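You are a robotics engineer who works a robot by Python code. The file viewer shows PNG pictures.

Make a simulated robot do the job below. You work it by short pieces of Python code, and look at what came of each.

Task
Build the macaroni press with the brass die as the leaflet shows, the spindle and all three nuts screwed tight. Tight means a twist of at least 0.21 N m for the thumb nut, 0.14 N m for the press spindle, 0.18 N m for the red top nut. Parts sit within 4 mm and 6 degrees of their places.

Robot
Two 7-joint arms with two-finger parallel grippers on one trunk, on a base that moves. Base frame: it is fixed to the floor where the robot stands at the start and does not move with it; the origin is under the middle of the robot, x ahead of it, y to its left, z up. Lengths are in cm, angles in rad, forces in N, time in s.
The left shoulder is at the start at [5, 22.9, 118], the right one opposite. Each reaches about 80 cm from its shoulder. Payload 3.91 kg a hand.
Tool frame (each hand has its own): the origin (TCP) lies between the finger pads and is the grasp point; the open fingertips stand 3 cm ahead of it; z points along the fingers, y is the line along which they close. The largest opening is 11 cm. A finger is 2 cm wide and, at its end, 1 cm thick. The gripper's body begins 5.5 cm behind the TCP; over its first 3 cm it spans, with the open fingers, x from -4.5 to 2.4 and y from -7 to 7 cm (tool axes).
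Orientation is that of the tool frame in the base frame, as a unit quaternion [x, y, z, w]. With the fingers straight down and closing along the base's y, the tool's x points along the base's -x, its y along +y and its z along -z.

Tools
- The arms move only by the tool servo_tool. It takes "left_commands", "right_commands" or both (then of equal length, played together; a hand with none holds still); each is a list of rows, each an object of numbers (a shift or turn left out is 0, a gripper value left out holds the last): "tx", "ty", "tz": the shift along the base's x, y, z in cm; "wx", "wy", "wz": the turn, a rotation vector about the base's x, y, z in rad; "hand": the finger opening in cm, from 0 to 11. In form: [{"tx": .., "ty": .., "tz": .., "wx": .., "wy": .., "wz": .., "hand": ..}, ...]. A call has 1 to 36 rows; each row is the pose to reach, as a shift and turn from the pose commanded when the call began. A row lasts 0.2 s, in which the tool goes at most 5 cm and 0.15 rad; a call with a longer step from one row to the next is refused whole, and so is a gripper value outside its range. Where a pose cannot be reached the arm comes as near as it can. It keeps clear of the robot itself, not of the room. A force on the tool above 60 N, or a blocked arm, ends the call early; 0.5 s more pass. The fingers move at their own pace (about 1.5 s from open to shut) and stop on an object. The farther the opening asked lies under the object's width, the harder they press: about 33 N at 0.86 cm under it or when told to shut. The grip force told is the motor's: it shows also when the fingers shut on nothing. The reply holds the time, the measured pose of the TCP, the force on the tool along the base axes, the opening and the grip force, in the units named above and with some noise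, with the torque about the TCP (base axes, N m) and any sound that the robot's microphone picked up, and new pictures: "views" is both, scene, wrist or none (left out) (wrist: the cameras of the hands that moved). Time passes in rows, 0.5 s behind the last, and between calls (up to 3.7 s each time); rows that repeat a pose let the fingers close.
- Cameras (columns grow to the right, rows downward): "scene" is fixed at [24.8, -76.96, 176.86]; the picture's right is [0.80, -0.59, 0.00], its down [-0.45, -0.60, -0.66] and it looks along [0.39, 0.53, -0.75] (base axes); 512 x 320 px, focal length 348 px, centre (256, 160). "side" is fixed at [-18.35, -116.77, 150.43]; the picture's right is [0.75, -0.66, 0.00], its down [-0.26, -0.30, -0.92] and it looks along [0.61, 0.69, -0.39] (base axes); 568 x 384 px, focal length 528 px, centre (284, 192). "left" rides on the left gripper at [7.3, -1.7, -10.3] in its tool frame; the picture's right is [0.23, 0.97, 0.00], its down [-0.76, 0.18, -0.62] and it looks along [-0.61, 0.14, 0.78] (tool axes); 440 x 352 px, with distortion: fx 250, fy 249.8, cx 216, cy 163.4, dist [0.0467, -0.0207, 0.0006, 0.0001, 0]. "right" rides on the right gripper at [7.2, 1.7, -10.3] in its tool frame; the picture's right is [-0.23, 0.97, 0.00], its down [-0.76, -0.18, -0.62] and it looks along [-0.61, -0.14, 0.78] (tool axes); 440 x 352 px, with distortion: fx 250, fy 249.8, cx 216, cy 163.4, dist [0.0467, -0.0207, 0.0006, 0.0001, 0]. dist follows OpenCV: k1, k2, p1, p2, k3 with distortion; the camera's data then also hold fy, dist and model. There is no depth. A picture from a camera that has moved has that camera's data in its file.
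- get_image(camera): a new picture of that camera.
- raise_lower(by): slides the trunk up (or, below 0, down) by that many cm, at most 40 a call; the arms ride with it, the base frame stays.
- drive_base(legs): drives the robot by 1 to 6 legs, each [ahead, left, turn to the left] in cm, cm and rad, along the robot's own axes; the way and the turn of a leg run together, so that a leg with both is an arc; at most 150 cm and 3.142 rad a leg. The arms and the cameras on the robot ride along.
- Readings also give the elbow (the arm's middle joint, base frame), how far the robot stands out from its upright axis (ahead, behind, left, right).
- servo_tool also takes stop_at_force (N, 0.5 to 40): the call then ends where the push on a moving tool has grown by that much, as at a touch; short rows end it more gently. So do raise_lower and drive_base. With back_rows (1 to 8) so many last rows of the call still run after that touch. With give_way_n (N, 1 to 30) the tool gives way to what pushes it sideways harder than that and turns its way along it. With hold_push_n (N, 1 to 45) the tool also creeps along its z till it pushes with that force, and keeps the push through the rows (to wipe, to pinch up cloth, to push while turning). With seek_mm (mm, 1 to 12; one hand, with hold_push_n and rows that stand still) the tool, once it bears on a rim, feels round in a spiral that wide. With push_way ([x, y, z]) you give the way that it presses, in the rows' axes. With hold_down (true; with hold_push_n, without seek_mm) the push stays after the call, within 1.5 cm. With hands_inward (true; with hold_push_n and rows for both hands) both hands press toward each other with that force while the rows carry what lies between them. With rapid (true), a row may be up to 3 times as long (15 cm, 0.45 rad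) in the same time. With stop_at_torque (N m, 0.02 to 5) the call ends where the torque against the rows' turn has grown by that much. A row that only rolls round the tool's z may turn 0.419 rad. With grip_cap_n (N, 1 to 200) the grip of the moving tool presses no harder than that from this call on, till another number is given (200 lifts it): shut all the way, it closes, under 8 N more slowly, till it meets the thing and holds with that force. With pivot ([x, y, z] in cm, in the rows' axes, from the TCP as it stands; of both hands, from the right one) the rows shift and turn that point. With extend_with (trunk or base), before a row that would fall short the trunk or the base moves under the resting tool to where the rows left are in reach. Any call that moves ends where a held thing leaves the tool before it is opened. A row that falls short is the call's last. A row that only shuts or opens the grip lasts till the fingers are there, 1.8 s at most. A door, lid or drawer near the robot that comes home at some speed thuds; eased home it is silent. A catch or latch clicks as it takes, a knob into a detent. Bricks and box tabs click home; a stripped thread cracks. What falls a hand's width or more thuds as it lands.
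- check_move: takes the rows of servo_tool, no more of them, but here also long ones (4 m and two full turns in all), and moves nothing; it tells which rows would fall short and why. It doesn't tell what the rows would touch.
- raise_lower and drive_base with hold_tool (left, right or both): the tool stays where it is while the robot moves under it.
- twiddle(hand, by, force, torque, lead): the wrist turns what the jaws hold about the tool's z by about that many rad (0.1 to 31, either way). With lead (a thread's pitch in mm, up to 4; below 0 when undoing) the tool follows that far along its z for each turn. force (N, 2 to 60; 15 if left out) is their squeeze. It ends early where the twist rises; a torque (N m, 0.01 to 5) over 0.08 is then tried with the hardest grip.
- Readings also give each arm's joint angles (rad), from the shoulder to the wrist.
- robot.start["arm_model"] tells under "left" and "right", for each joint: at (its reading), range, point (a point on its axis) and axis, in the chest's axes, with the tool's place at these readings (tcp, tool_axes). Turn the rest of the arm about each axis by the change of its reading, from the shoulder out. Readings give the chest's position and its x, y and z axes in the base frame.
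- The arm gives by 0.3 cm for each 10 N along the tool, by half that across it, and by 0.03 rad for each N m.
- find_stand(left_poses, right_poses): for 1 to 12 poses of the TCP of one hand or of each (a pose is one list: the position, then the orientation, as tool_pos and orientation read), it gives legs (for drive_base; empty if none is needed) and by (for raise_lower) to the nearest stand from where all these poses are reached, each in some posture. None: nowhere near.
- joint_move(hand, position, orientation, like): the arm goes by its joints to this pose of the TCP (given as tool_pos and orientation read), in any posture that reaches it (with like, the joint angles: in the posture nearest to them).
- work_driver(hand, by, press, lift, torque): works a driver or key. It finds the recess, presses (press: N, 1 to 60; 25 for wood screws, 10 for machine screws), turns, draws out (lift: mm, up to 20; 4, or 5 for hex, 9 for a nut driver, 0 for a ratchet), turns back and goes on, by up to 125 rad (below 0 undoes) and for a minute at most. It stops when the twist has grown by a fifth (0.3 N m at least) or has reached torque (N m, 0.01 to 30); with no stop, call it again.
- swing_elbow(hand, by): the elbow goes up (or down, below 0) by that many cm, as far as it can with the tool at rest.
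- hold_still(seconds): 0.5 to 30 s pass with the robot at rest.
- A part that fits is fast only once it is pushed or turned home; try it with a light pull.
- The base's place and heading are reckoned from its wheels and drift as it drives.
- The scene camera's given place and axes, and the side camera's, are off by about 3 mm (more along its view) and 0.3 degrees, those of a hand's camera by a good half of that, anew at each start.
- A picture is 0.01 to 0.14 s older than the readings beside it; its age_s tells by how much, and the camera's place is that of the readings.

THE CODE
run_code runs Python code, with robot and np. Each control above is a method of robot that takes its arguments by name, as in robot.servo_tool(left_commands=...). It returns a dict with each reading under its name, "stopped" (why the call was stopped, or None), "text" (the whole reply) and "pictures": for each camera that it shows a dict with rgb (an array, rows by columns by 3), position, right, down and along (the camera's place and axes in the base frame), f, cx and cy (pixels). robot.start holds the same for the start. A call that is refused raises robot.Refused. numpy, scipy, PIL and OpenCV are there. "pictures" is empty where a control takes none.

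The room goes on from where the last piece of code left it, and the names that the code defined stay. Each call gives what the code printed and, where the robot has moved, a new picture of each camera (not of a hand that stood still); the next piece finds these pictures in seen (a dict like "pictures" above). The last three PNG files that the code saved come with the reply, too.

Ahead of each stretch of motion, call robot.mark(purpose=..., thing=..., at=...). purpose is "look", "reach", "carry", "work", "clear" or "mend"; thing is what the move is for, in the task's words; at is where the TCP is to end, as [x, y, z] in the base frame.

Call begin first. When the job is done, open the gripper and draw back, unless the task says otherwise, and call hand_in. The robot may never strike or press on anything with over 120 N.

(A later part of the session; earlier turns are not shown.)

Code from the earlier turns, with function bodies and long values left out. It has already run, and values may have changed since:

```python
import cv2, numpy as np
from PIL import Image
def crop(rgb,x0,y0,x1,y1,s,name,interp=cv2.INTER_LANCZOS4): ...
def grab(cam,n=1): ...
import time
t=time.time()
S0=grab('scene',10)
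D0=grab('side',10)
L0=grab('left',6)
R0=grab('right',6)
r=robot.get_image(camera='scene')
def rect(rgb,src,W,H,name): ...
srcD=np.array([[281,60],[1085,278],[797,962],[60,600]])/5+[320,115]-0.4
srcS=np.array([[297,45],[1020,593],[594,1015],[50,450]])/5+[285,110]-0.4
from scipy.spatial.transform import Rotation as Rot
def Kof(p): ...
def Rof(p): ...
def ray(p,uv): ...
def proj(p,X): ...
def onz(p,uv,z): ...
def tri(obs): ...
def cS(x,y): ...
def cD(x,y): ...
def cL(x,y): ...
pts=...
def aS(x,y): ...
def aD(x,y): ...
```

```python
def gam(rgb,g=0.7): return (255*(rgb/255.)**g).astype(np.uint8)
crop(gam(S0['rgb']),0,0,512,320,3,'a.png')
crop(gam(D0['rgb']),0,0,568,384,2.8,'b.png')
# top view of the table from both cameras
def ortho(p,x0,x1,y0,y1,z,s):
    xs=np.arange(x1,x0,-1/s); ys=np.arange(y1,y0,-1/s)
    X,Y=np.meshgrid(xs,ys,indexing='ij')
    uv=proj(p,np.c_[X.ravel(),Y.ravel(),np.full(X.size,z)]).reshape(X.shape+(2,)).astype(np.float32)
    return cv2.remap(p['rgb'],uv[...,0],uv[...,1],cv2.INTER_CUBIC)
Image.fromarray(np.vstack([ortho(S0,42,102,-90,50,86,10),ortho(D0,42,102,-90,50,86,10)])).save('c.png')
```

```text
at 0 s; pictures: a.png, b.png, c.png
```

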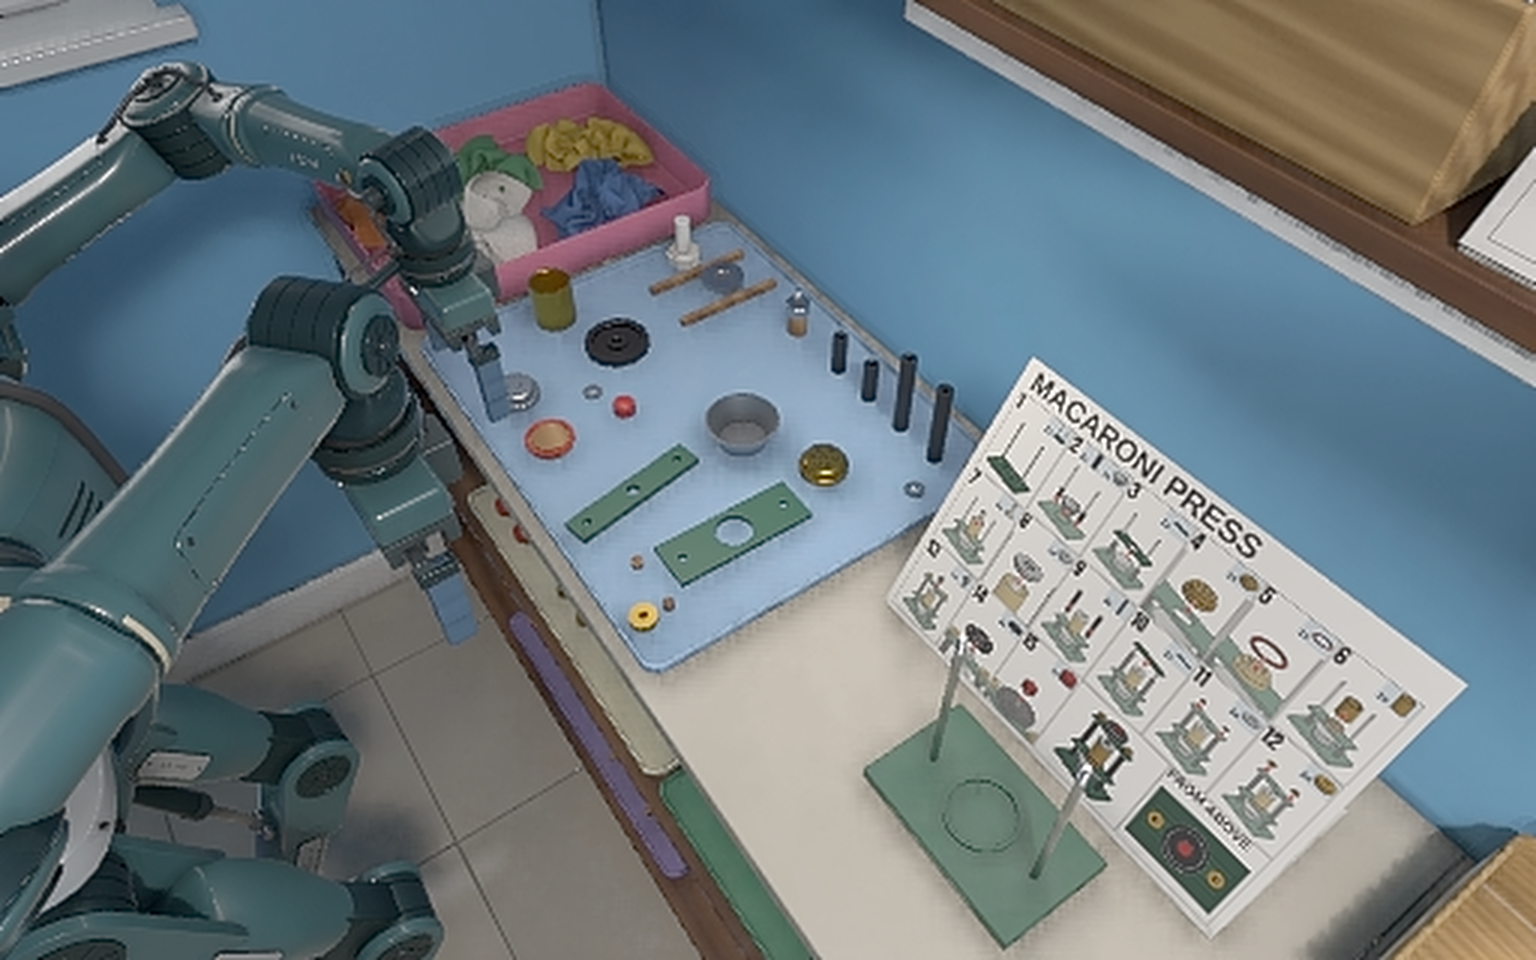

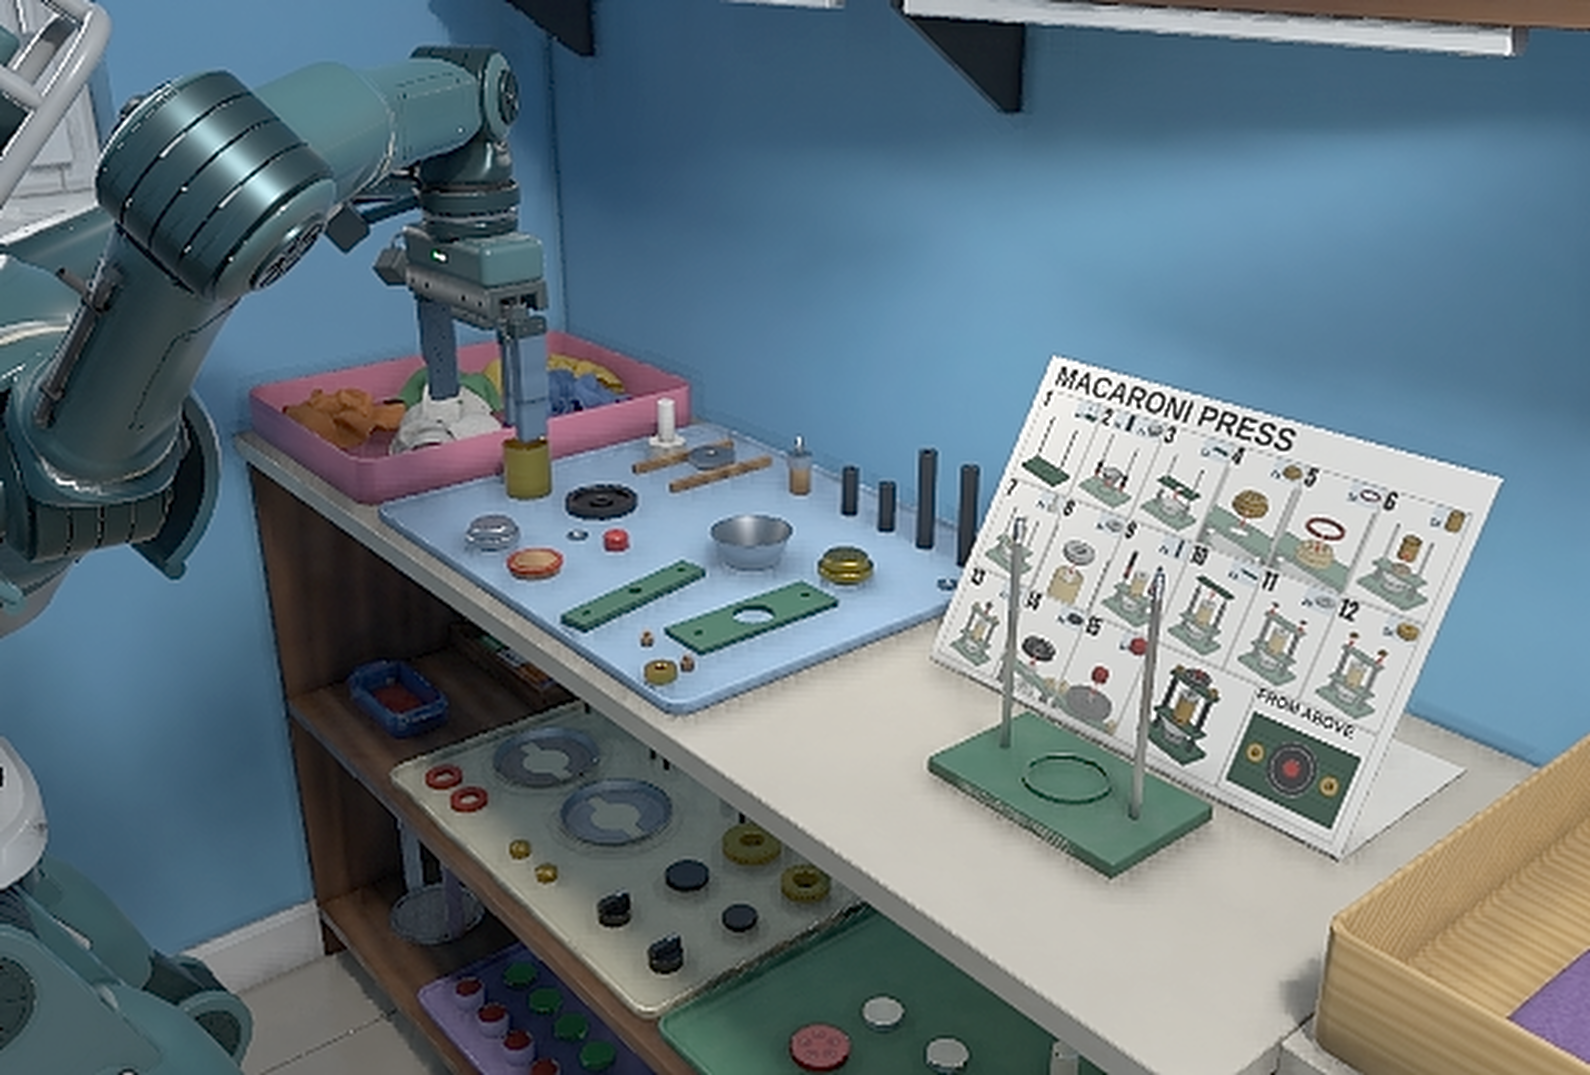

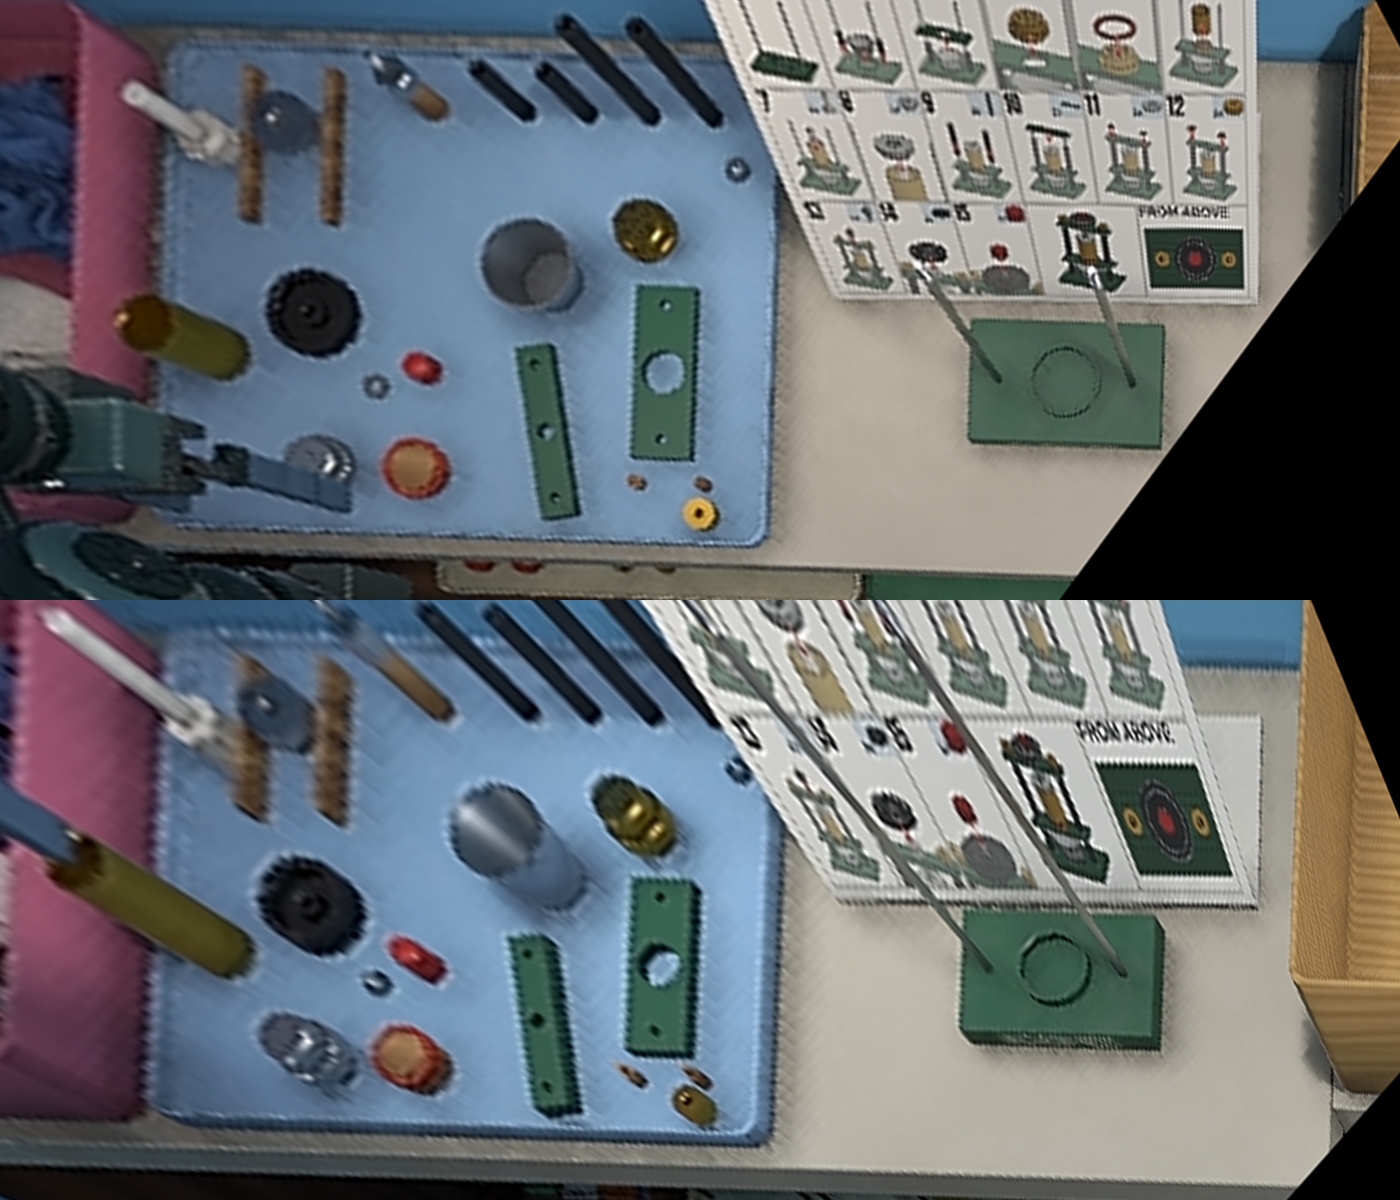

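```python
im=cv2.resize(gam(S0['rgb'],0.55)[140:320,0:280],None,fx=5,fy=5,interpolation=cv2.INTER_CUBIC)
for z,col in((0,(255,255,0)),):
  for x in range(-10,60,10):
    for y in range(-40,70,10):
        u=(proj(S0,[x,y,z])-[0,140]+.5)*5
        cv2.circle(im,tuple(int(a) for a in u),2,col,-1); cv2.putText(im,f'{x},{y}',(int(u[0])+3,int(u[1])),0,0.35,col,1)
Image.fromarray(im).save('a.png')
print('table edge',onz(S0,[[560/3,620/3],[810/3,955/3]],85.6), onz(D0,[[235/2.8,437/2.8],[1240/2.8,1050/2.8]],85.6))
print('shelf edge', tri([(S0,[905/3,15/3]),(D0,[905/2.8,5/2.8])]))
down=[0,1,0,0]
def q(pitch,yaw=0,roll=0):
    # pitch: lean of the fingers from straight down toward ahead; yaw about the vertical
    return (Rot.from_euler('z',yaw,degrees=True)*Rot.from_euler('y',-pitch,degrees=True)*Rot.from_quat(down)*Rot.from_euler('z',roll,degrees=True))
print(q(45).as_matrix())
for nm,pos,p in [('lid',[89.5,21,89],0),('lid',[89.5,21,89],30),('lid',[89.5,21,89],45),('sp',[91,-8,90],60)]:
    r=robot.find_stand(left_poses=[pos+list(q(p).as_quat())]); print(nm,p,r['text'])
r=robot.find_stand(right_poses=[[91,-8,90]+list(q(70).as_quat()),[63,-50,113]+list(q(70).as_quat()),[63,-63,92]+list(q(70).as_quat())]); print(r)
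```

```text
table edge [[ 43.544 -15.2    85.6  ]
 [ 44.027 -56.856  85.6  ]] [[ 48.824  70.424  85.6  ]
 [ 49.279 -81.803  85.6  ]]
shelf edge (array([ 77.48 , -22.702, 142.438]), [array([0.8, 0.1]), array([-0.7, -0.1])])
[[-0.707  0.     0.707]
 [ 0.     1.     0.   ]
 [-0.707  0.    -0.707]]
lid 0 legs: [[15.0, 7.5, 0.0], [0.0, 0.0, -1.047]]
by: -10.0
lid 30 legs: [[15.0, 0.0, 0.0], [0.0, 0.0, -0.524]]
by: -10.0
lid 45 legs: [[15.0, 0.0, 0.0], [0.0, 0.0, -0.524]]
by: 0.0
sp 60 legs: [[15.0, -15.0, 0.0], [0.0, 0.0, -0.524]]
by: 0.0
{'stopped': None, 'text': 'legs: [[15.0, 0.0, 0.0], [0.0, 0.0, 0.262]]\nby: -20.0', 'legs': [[15.0, 0.0, 0.0], [0.0, 0.0, 0.262]], 'by': -20.0, 'pictures': {}}
at 0 s; pictures: scene, side, a.png
```

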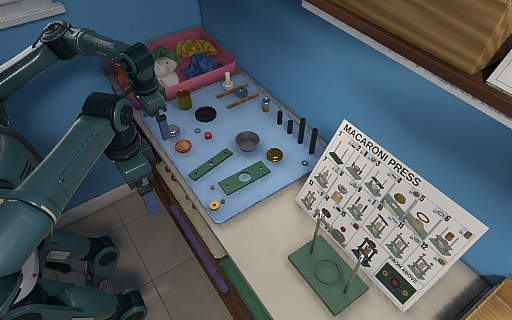

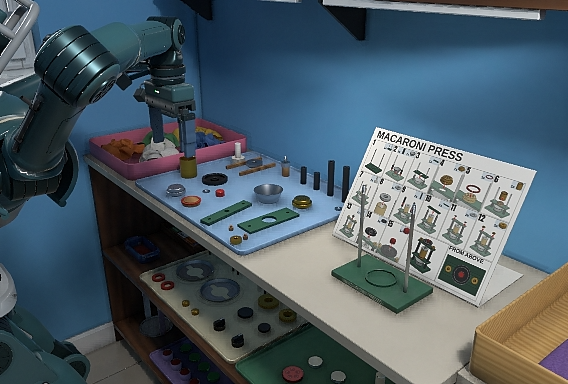

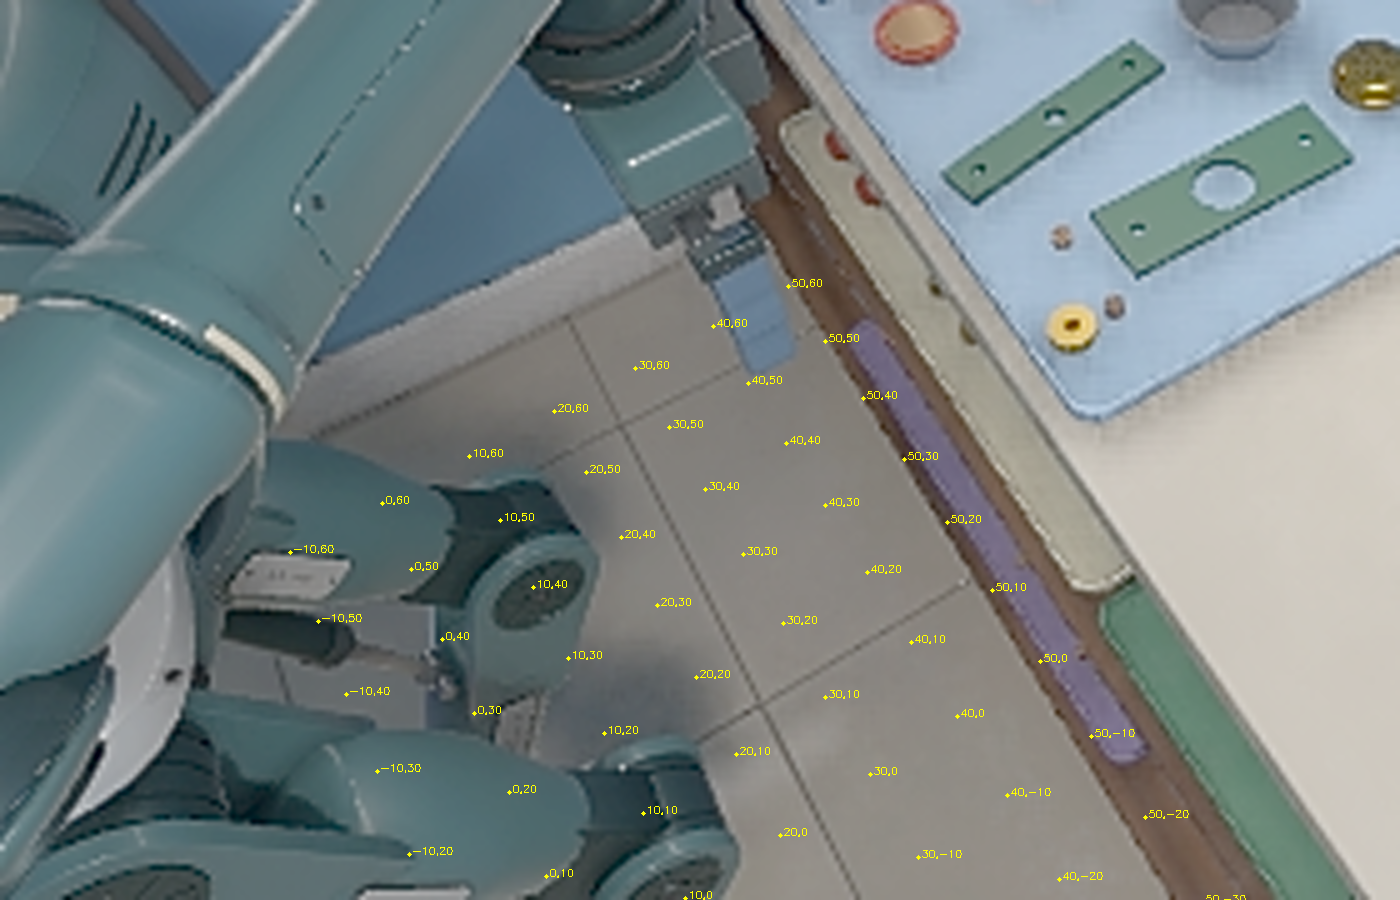

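```python
AM=robot.start['arm_model']
def fk(side,qq,links=False):
    m=AM[side]; R=np.eye(3); t=np.zeros(3); pts=[]; axs=[]
    for i in range(7):
        a=np.array(m['axis'][i],float); a/=np.linalg.norm(a); p=np.array(m['point'][i],float)
        pts.append(R@p+t); axs.append(R@a)
        Ri=Rot.from_rotvec(a*(qq[i]-m['at'][i])).as_matrix()
        t=R@(p-Ri@p)+t; R=R@Ri
    T=R@np.array(m['tcp'])+t; A=R@np.array(m['tool_axes']).T
    return (T,A,np.array(pts),np.array(axs)) if links else (T,A)
def ik(side,pos,Rm,q0,w=0.0,it=80):
    m=AM[side]; lo,hi=np.array(m['range']).T; qq=np.array(q0,float); mid=(lo+hi)/2
    for k in range(it):
        T,A,P_,X=fk(side,qq,True)
        e=np.r_[(pos-T)/20,Rot.from_matrix(Rm@A.T).as_rotvec()]
        J=np.vstack([np.cross(X,T-P_).T/20,X.T])
        Ji=J.T@np.linalg.inv(J@J.T+1e-3*np.eye(6))
        g=-((qq-mid)/((hi-lo)/2))**5*w
        dq=Ji@e+(np.eye(7)-Ji@J)@g*(k<it-15)
        dq*=min(1,0.3/(np.abs(dq).max()+1e-9)); qq=np.clip(qq+dq,lo+.02,hi-.02)
        if w==0 and np.linalg.norm(e)<1e-4: break
    T,A=fk(side,qq)
    return qq,np.linalg.norm(T-pos),Rot.from_matrix(Rm@A.T).magnitude()
# knees
dl=ray(S0,[108,258]);dr=ray(S0,[134,315]);C=S0['position']
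for z in (35,40,45,50,55):
    print(z,onz(S0,[108,258],z),onz(S0,[134,315],z),onz(S0,[119.5,252],z))
pose=lambda p,R:list(p)+list(R.as_quat())
r=robot.find_stand(right_poses=[pose([91,6.2,94],q(0,0,180)),pose([63,-63.4,110],q(0,0,180)),pose([87,27,92],q(45,30,180))]); print(r['text'])
r=robot.find_stand(right_poses=[pose([91,6.2,94],q(0,0,180))]); print(r['text'])
r=robot.find_stand(right_poses=[pose([105,6.2,104],q(0,0,180))]); print(r['text'])
crop(gam(D0['rgb'],0.6),100,0,240,180,7,'a.png')
crop(gam(S0['rgb'],0.6),70,30,200,230,6,'b.png')
```

```text
35 [13.384 15.943 35.   ] [ 12.78  -13.148  35.   ] [18.5   15.668 35.   ]
40 [13.786 12.669 40.   ] [ 13.204 -15.397  40.   ] [18.722 12.403 40.   ]
45 [14.188  9.395 45.   ] [ 13.628 -17.646  45.   ] [18.944  9.138 45.   ]
50 [14.591  6.12  50.   ] [ 14.051 -19.895  50.   ] [19.166  5.873 50.   ]
55 [14.993  2.846 55.   ] [ 14.475 -22.144  55.   ] [19.388  2.609 55.   ]
legs: [[15.0, -7.5, 0.0], [0.0, 0.0, 1.047]]
by: 0.0
legs: [[15.0, 7.5, 0.0], [0.0, 0.0, 1.047]]
by: 0.0
legs: None
by: None
at 0 s; pictures: scene, side, a.png, b.png
```

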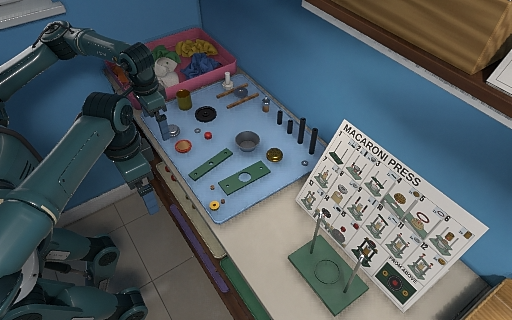

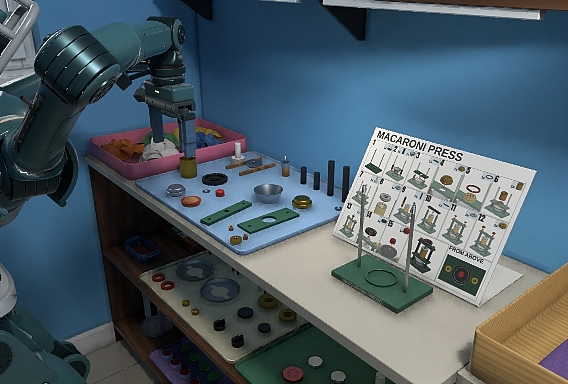

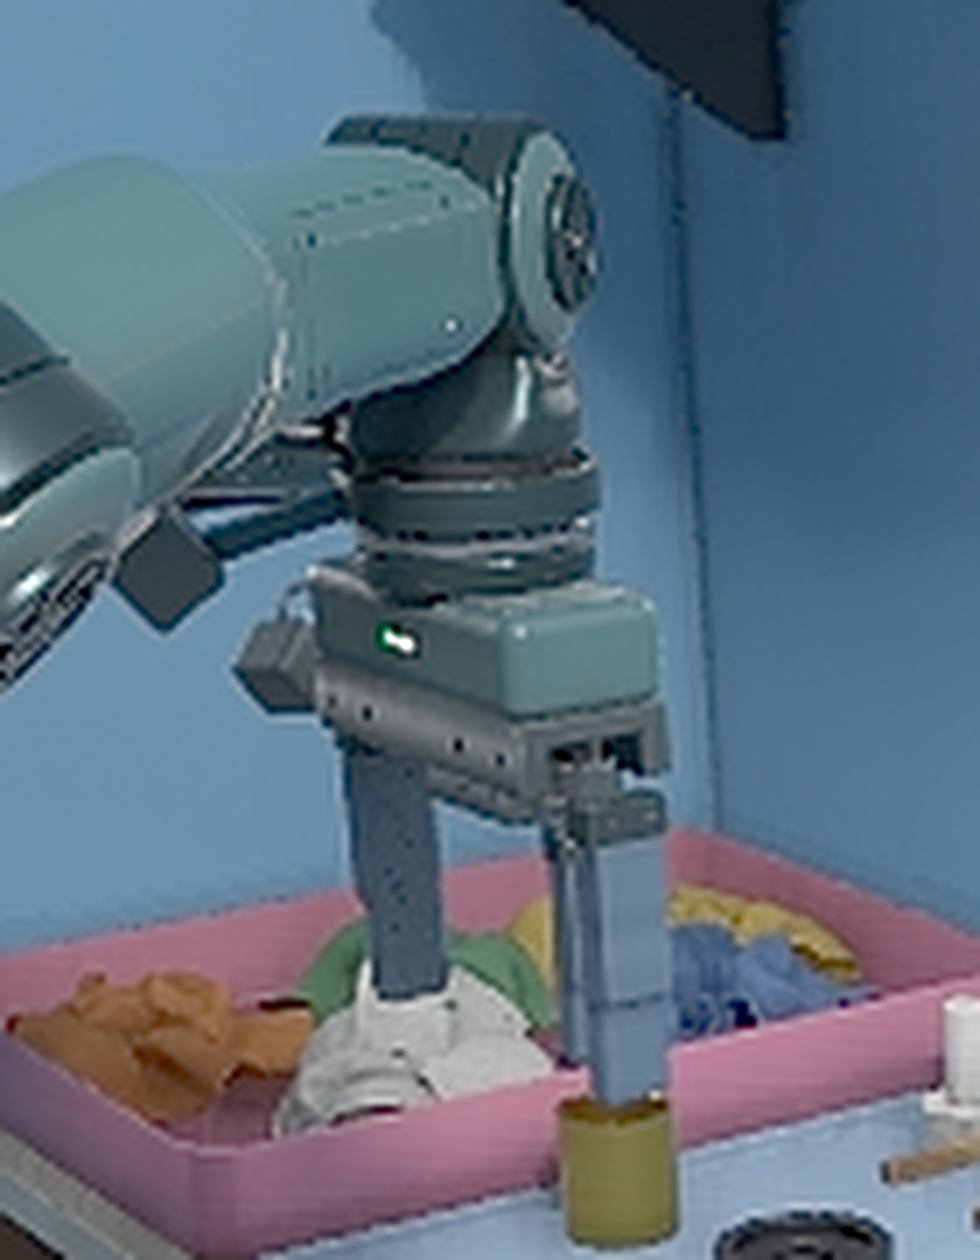

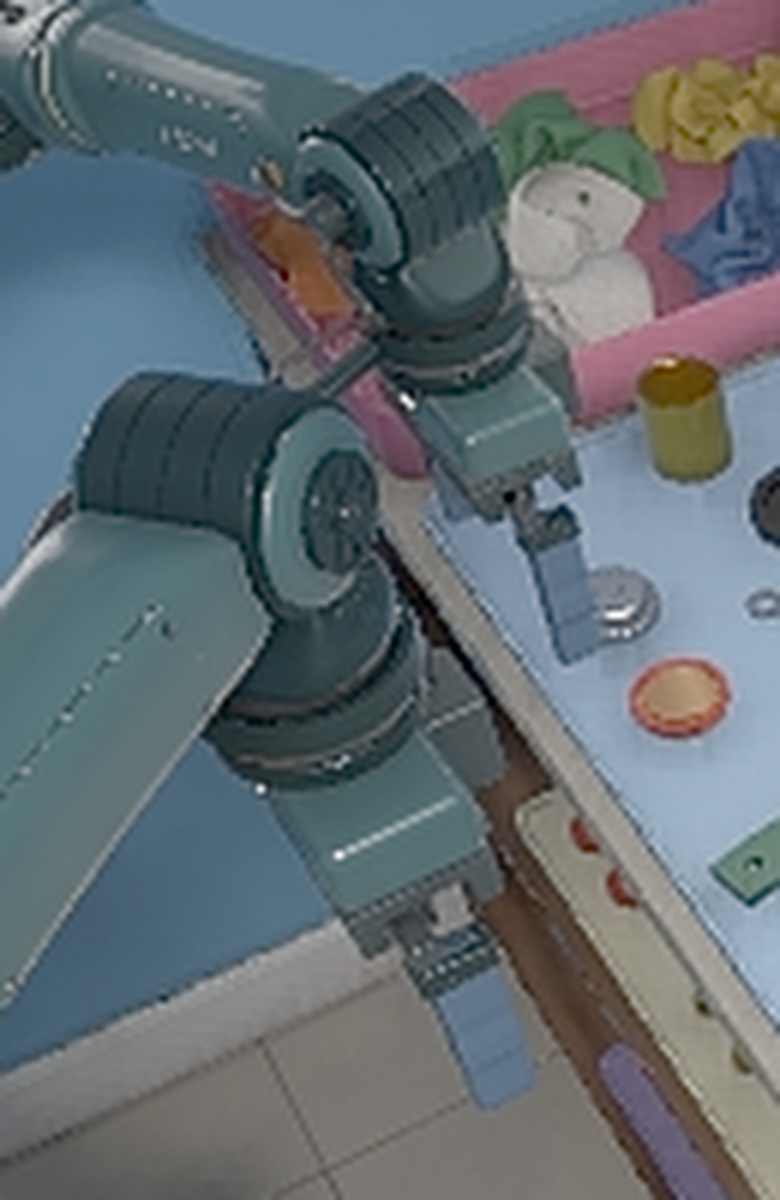

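```python
rng=np.random.default_rng(0)
lo,hi=np.array(AM['right']['range']).T
def rel(stand,pos,R):
    x,y,h,zc=stand; Rb=Rot.from_euler('z',h,degrees=True)
    return Rb.inv().apply(np.array(pos,float)-[x,y,zc]),(Rb.inv()*R).as_matrix()
seeds=[[0.3,1.0,0,1.2,0,0.5,0],[0.0,1.5,0.5,1.5,-0.7,1.2,0.5],[1.0,0.6,-0.5,1.0,0.5,0.5,0],[-0.3,1.2,1,1.2,-1,1,1],[0.3,0.8,-1,1.2,1,-1,0],[0.5,1.0,0,1.0,1.5,-1,-1]]
def best(stand,pos,R):
    p,M=rel(stand,pos,R); out=None
    for s in seeds[:4]:
        qq,e,er=ik('right',p,M,s,w=0.15,it=50)
        mg=np.minimum(qq-lo,hi-qq).min()
        sc=mg if (e<0.1 and er<0.01) else -e
        if out is None or sc>out[0]: out=(sc,qq)
    return out
key={'sp':([90,-8.3,90.5],q(55,0,180)),'sp2':([90,-21,94],q(55,0,180)),'spA':([62.4,-50.3,117],q(55,-15,180)),'spB':([62.1,-63.4,117],q(55,-15,180)),'spB2':([62.1,-63.4,91.5],q(55,-15,180)),
'plate':([60.5,-16.8,88.5],q(58,-3,180)),'plate2':([63.3,-52.5,111],q(58,-91,180)),'plate3':([63.3,-52.5,94.5],q(58,-91,180)),
'die':([77,-15.3,89],q(45,0,180)),'die2':([61.8,-56.9,96],q(45,-10,180)),'seal':([54.9,6,89.5],q(45,70,180)),'barrel':([66.5,26.8,92],q(45,55,180)),
'piston':([87,27.6,93],q(45,35,180)),'lid':([88,21,89.3],q(45,5,180)),'bar':([58.5,-5.6,89.3],q(0,10,180)),'w2':([85.1,-23.7,89],q(0,0,180)),'nut1':([50.3,-21,89.2],q(0,-20,180)),'rodB':([63.1,-63.4,112],q(0,-60,180)),'spin':([91.1,6.2,95],q(0,20,180)),'wheel':([70.5,17.6,89.2],q(0,40,180)),'nut2?':([70,31.5,89.2],q(0,50,180))}
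for stand in [(18,-1,35,120),(17,-3,45,122),(15,-6,60,122)]:
    x,y,h,zc=stand
    print(stand,'shoulder',Rot.from_euler('z',h,degrees=True).apply([5,-22.9,0])+[x,y,zc])
    for k,(p,R) in key.items():
        sc,qq=best(stand,p,R); T,A,P_,X=fk('right',qq,True)
        print('  ',k,round(sc,2),qq.round(2),'elbow',(Rot.from_euler('z',h,degrees=True).apply(P_[3])+[x,y,zc]).round(0))
print(proj(D0,R0['position']),proj(D0,L0['position']))
```

```text
(18, -1, 35, 120) shoulder [ 35.231 -16.891 120.   ]
   sp 0.86 [ 1.07  1.17 -1.53  1.65  0.25 -1.01 -1.46] elbow [ 61. -33. 113.]
   sp2 0.37 [-0.78  2.03 -0.08  1.75  0.14 -0.65 -0.82] elbow [ 60. -33. 128.]
   spA 0.37 [-0.77  0.59  1.95  2.14 -2.    1.63  0.07] elbow [ 31. -42. 103.]
   spB 0.34 [-0.82  0.72  2.09  1.63 -2.    1.57 -0.32] elbow [ 34. -44. 105.]
   spB2 0.57 [-0.59  0.34  1.65  1.49 -1.98  1.05 -0.7 ] elbow [ 29. -36.  96.]
   plate 0.02 [-0.9   0.5   0.02  2.49 -0.63 -1.11 -1.84] elbow [ 27. -41. 102.]
   plate2 0.44 [0.85 0.33 1.27 2.08 1.97 1.31 0.08] elbow [ 60. -14. 101.]
   plate3 0.52 [0.31 0.11 1.35 1.94 2.22 1.27 0.61] elbow [ 46. -16.  91.]
   die -0.54 [ 0.66  1.49 -1.28  2.12 -2.84  1.07  1.77] elbow [ 55. -40. 117.]
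   die2 0.49 [-0.66  0.33  1.63  1.79 -2.07  1.32 -0.44] elbow [ 27. -37.  97.]
   seal 0.08 [-0.3   0.51 -0.22  2.43 -2.67  1.17 -0.04] elbow [ 39. -33.  93.]
   barrel 0.55 [ 1.55  0.46 -2.01  1.72  0.58 -0.82 -1.67] elbow [ 66. -10. 119.]
   piston 0.53 [ 1.31  0.33 -1.53  0.91 -2.34  0.79  0.89] elbow [ 64.  -7. 112.]
   lid 0.7 [ 1.36  0.3  -1.8   0.91  0.74 -1.03 -1.6 ] elbow [ 64.  -6. 113.]
   bar 0.21 [ 1.04  1.26 -1.46  2.31 -1.96  1.39  1.51] elbow [ 60. -35. 114.]
   w2 0.74 [ 1.23  1.34 -1.53  1.25 -1.55  1.27  0.52] elbow [ 59. -36. 117.]
   nut1 -4.16 [-0.99  0.64  0.61  2.49 -2.29  1.71  1.26] elbow [ 31. -44. 105.]
   rodB 0.29 [ 0.41  2.28 -1.54  1.01 -0.46  1.31  0.24] elbow [ 43. -42. 137.]
   spin 0.32 [ 1.46  0.39 -1.49  0.35 -1.64  1.48  0.22] elbow [ 65.  -8. 117.]
   wheel 0.71 [ 1.46  0.48 -1.77  1.32 -1.61  1.3   0.77] elbow [ 65. -11. 116.]
   nut2? 0.25 [ 1.36 -0.16 -1.57  0.36 -1.67  1.39  0.26] elbow [ 56.   6. 114.]
(17, -3, 45, 122) shoulder [ 36.728 -15.657 122.   ]
   sp -0.92 [-1.13  2.22  0.11  1.69  0.27 -0.84 -0.58] elbow [ 67. -20. 128.]
   sp2 -0.17 [-0.53  0.98  0.47  1.77 -2.84  0.87  1.01] elbow [ 51. -39. 107.]
   spA 0.31 [-0.84  0.37  2.08  2.13 -1.97  1.57  0.01] elbow [ 30. -40. 104.]
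   spB 0.2 [-0.95  0.5   2.19  1.6  -1.92  1.48 -0.36] elbow [ 32. -43. 107.]
   spB2 0.5 [-0.65  0.23  1.79  1.41 -1.91  1.01 -0.79] elbow [ 30. -35.  99.]
   plate 0.07 [-1.    0.23  0.16  2.44 -0.71 -0.95 -1.84] elbow [ 25. -38. 104.]
   plate2 0.42 [0.68 0.45 1.47 2.1  2.07 1.33 0.09] elbow [ 60. -14. 101.]
   plate3 0.54 [0.19 0.14 1.54 1.93 2.29 1.26 0.67] elbow [ 45. -16.  92.]
   die 0.39 [-0.76  1.96 -0.29  2.12  0.11 -0.97 -0.64] elbow [ 64. -30. 129.]
   die2 0.45 [-0.7   0.18  1.77  1.73 -2.04  1.28 -0.52] elbow [ 28. -35.  99.]
   seal 0.09 [-0.5   0.32  0.01  2.43 -2.69  1.12 -0.2 ] elbow [ 35. -31.  95.]
   barrel 0.6 [ 1.46  0.66 -1.96  1.77  0.49 -0.87 -1.64] elbow [ 67. -10. 118.]
   piston 0.56 [ 1.37  0.54 -1.75  1.02 -2.3   0.72  1.1 ] elbow [ 66.  -7. 116.]
   lid 0.74 [ 1.34  0.51 -1.83  1.01  0.71 -1.03 -1.49] elbow [ 65.  -6. 115.]
   bar 0.18 [ 0.09  1.34 -0.56  2.34 -2.07  1.41  1.49] elbow [ 60. -35. 114.]
   w2 0.87 [ 0.94  1.54 -1.38  1.3  -1.46  1.13  0.52] elbow [ 60. -36. 120.]
   nut1 -3.69 [-1.03  0.31  0.68  2.49 -2.41  1.7   1.09] elbow [ 27. -40. 106.]
   rodB 0.24 [ 0.48  2.32 -1.93  1.01 -0.23  1.23  0.09] elbow [ 47. -40. 139.]
   spin 0.61 [ 1.47  0.71 -1.72  0.64 -1.44  1.38  0.36] elbow [ 67. -12. 119.]
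   wheel 0.74 [ 1.4   0.68 -1.74  1.39 -1.66  1.27  0.82] elbow [ 67. -11. 117.]
   nut2? 0.54 [ 1.33  0.14 -1.57  0.62 -1.68  1.36  0.4 ] elbow [ 60.   4. 115.]
(15, -6, 60, 122) shoulder [ 37.332 -13.12  122.   ]
   sp -1.61 [ 0.25  1.62 -1.02  1.73 -2.84  0.92  2.12] elbow [ 65. -28. 122.]
   sp2 0.57 [-0.18  1.99 -1.09  1.78 -0.18 -0.68 -0.26] elbow [ 64. -25. 133.]
   spA 0.2 [-0.95  0.13  2.25  2.05 -1.91  1.49 -0.04] elbow [ 29. -38. 105.]
   spB 0.04 [-1.12  0.23  2.28  1.49 -1.8   1.38 -0.41] elbow [ 31. -41. 110.]
   spB2 0.38 [-0.77  0.09  1.96  1.29 -1.79  0.96 -0.86] elbow [ 30. -34. 101.]
   plate 0.04 [-1.11 -0.01  0.34  2.44 -0.7  -0.87 -1.78] elbow [ 24. -37. 107.]
   plate2 0.46 [0.47 0.65 1.8  2.05 2.14 1.34 0.08] elbow [ 60. -14. 101.]
   plate3 0.49 [0.06 0.21 1.83 1.88 2.37 1.27 0.68] elbow [ 45. -16.  92.]
   die 0.37 [-0.24  1.93 -0.99  2.14  0.   -0.94 -0.44] elbow [ 65. -25. 131.]
   die2 0.36 [-0.79  0.03  1.97  1.63 -1.97  1.24 -0.57] elbow [ 28. -34. 101.]
   seal 0.05 [-0.58  1.48 -0.4   2.47 -0.24 -0.81 -1.64] elbow [ 64. -29. 118.]
   barrel 0.59 [ 1.45  0.98 -1.97  1.86  0.44 -0.88 -1.59] elbow [ 68.  -9. 119.]
   piston 0.54 [ 1.39  0.89 -1.81  1.16 -2.33  0.71  1.22] elbow [ 67.  -7. 118.]
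   lid 0.43 [ 1.49  0.81 -2.14  1.15  0.83 -0.96 -1.31] elbow [ 67.  -4. 119.]
   bar 0.13 [-0.81  0.99  0.45  2.38 -2.16  1.57  1.33] elbow [ 55. -35. 110.]
   w2 0.75 [ 0.39  1.81 -1.3   1.31 -0.98  0.83  0.34] elbow [ 63. -30. 127.]
   nut1 -3.15 [-1.06 -0.05  0.92  2.49 -2.39  1.71  0.92] elbow [ 24. -36. 106.]
   rodB -4.34 [-1.13  0.79  2.45  0.86 -2.6   1.99  0.18] elbow [ 47. -42. 114.]
   spin 0.63 [ 1.43  1.09 -1.65  0.81 -1.48  1.38  0.41] elbow [ 68. -13. 120.]
   wheel 0.74 [ 1.33  1.02 -1.66  1.5  -1.68  1.26  0.85] elbow [ 68. -11. 117.]
   nut2? 0.73 [ 1.39  0.53 -1.73  0.87 -1.53  1.28  0.52] elbow [ 63.   4. 117.]
[127.29   83.626] [142.844  96.914]
at 0 s; pictures: none, as the robot has not moved
```

```python
def rowof(p0,R0_,p,R,hand=None):
    d=np.array(p)-p0; w=(R*R0_.inv()).as_rotvec()
    r=dict(tx=float(d[0]),ty=float(d[1]),tz=float(d[2]),wx=float(w[0]),wy=float(w[1]),wz=float(w[2]))
    if hand is not None: r['hand']=float(hand)
    return r
p0=np.array(robot.start['right_tool_pos']);Rs=Rot.from_quat(robot.start['right_orientation'])
def vcheck(stand,poses):
    x,y,h,zc=stand; Rb=Rot.from_euler('z',h,degrees=True)
    rows=[rowof(p0,Rs,Rb.inv().apply(np.array(p,float)-[x,y,zc])+[0,0,118],Rb.inv()*R) for p,R in poses]
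    r=robot.check_move(right_commands=rows); return r
for st in [(20,-3,0,118),(20,-3,12,118)]:
  for sgn in (1,-1):
    seq=[([60,-22,118],q(10,0,sgn*60)),([70,-16,112],q(30,0,sgn*120)),([83,-8.3,100],q(55,0,180)),([90,-8.3,90.5],q(55,0,180)),([86,-8.3,104],q(55,0,180)),([68,-30,115],q(55,-8,180)),([62.1,-63.4,115],q(55,-15,180)),([62.1,-63.4,91.5],q(55,-15,180)),([54,-60,100],q(55,-15,180))]
    r=vcheck(st,seq); print(st,sgn,r)
```

```text
(20, -3, 0, 118) 1 {'stopped': None, 'text': 'right hand would fall short: row 3, 4, 5, 6 (row 3: the arm would meet the other arm; short by 12.8 cm and 0.803 rad; another posture of the arm reaches the last pose; with extend_with the robot looks for a place from which the rows are in reach)', 'right hand would fall short': 'row 3, 4, 5, 6 (row 3: the arm would meet the other arm; short by 12.8 cm and 0.803 rad; another posture of the arm reaches the last pose; with extend_with the robot looks for a place from which the rows are in reach)', 'pictures': {}}
(20, -3, 0, 118) -1 {'stopped': None, 'text': 'right hand would fall short: row 2, 3, 4, 5, 6 (row 2: joint 1, 7 at its end (1 is at the shoulder); short by 13.2 cm and 1.1 rad; another posture of the arm reaches the last pose; with extend_with the robot looks for a place from which the rows are in reach)', 'right hand would fall short': 'row 2, 3, 4, 5, 6 (row 2: joint 1, 7 at its end (1 is at the shoulder); short by 13.2 cm and 1.1 rad; another posture of the arm reaches the last pose; with extend_with the robot looks for a place from which the rows are in reach)', 'pictures': {}}
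(20, -3, 12, 118) 1 {'stopped': None, 'text': 'right hand would fall short: row 3, 4, 5, 6, 7, 8, 9 (row 3: joint 1, 2 at its end (1 is at the shoulder); short by 11.2 cm and 2.985 rad; another posture of the arm reaches the last pose; with extend_with the robot looks for a place from which the rows are in reach)', 'right hand would fall short': 'row 3, 4, 5, 6, 7, 8, 9 (row 3: joint 1, 2 at its end (1 is at the shoulder); short by 11.2 cm and 2.985 rad; another posture of the arm reaches the last pose; with extend_with the robot looks for a place from which the rows are in reach)', 'pictures': {}}
(20, -3, 12, 118) -1 {'stopped': None, 'text': 'right hand would fall short: row 2, 3, 4, 5, 6, 7, 8, 9 (row 2: joint 1, 7 at its end (1 is at the shoulder); short by 11.9 cm and 0.995 rad; another posture of the arm reaches the last pose; with extend_with the robot looks for a place from which the rows are in reach)', 'right hand would fall short': 'row 2, 3, 4, 5, 6, 7, 8, 9 (row 2: joint 1, 7 at its end (1 is at the shoulder); short by 11.9 cm and 0.995 rad; another posture of the arm reaches the last pose; with extend_with the robot looks for a place from which the rows are in reach)', 'pictures': {}}
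at 0 s; pictures: scene, side
```

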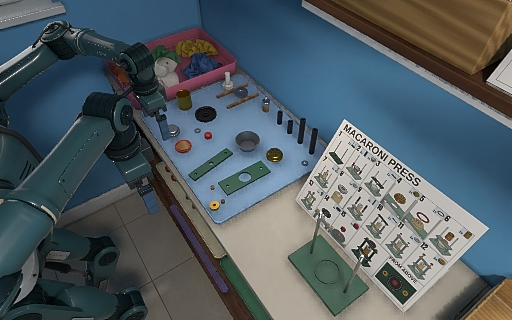

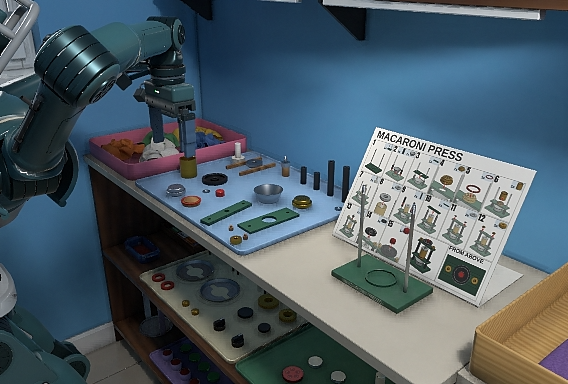

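```python
T,A,P_,X=fk('right',np.zeros(7),True); print(T,'\n',A,'\n',P_,'\n',X)
T,A,P_,X=fk('left',np.zeros(7),True); print(T,'\n',A,'\n',P_,'\n',X)
```

```text
[  4.993 -22.899 -79.999] 
 [[-1.  0. -0.]
 [ 0.  1. -0.]
 [ 0. -0. -1.]] 
 [[  5.    -16.46    0.   ]
 [  5.    -22.9     0.   ]
 [  5.    -22.899  -9.305]
 [  6.995 -22.902 -30.998]
 [  4.995 -22.901 -40.603]
 [  4.992 -22.903 -60.999]
 [  4.994 -22.901 -66.499]] 
 [[ 0. -1.  0.]
 [-1.  0.  0.]
 [-0.  0. -1.]
 [ 0. -1.  0.]
 [-0. -0. -1.]
 [-0. -1.  0.]
 [-0. -0. -1.]]
[  4.992  22.909 -80.   ] 
 [[-1.  0. -0.]
 [ 0.  1.  0.]
 [ 0.  0. -1.]] 
 [[  5.     16.46    0.   ]
 [  5.     22.9     0.   ]
 [  5.005  22.902  -9.3  ]
 [  7.005  22.903 -30.996]
 [  4.999  22.9   -40.602]
 [  4.995  22.913 -61.   ]
 [  4.992  22.905 -66.5  ]] 
 [[ 0. -1.  0.]
 [ 1.  0.  0.]
 [-0. -0.  1.]
 [-0. -1. -0.]
 [-0. -0.  1.]
 [-0. -1. -0.]
 [ 0. -0.  1.]]
at 0 s; pictures: none, as the robot has not moved
```

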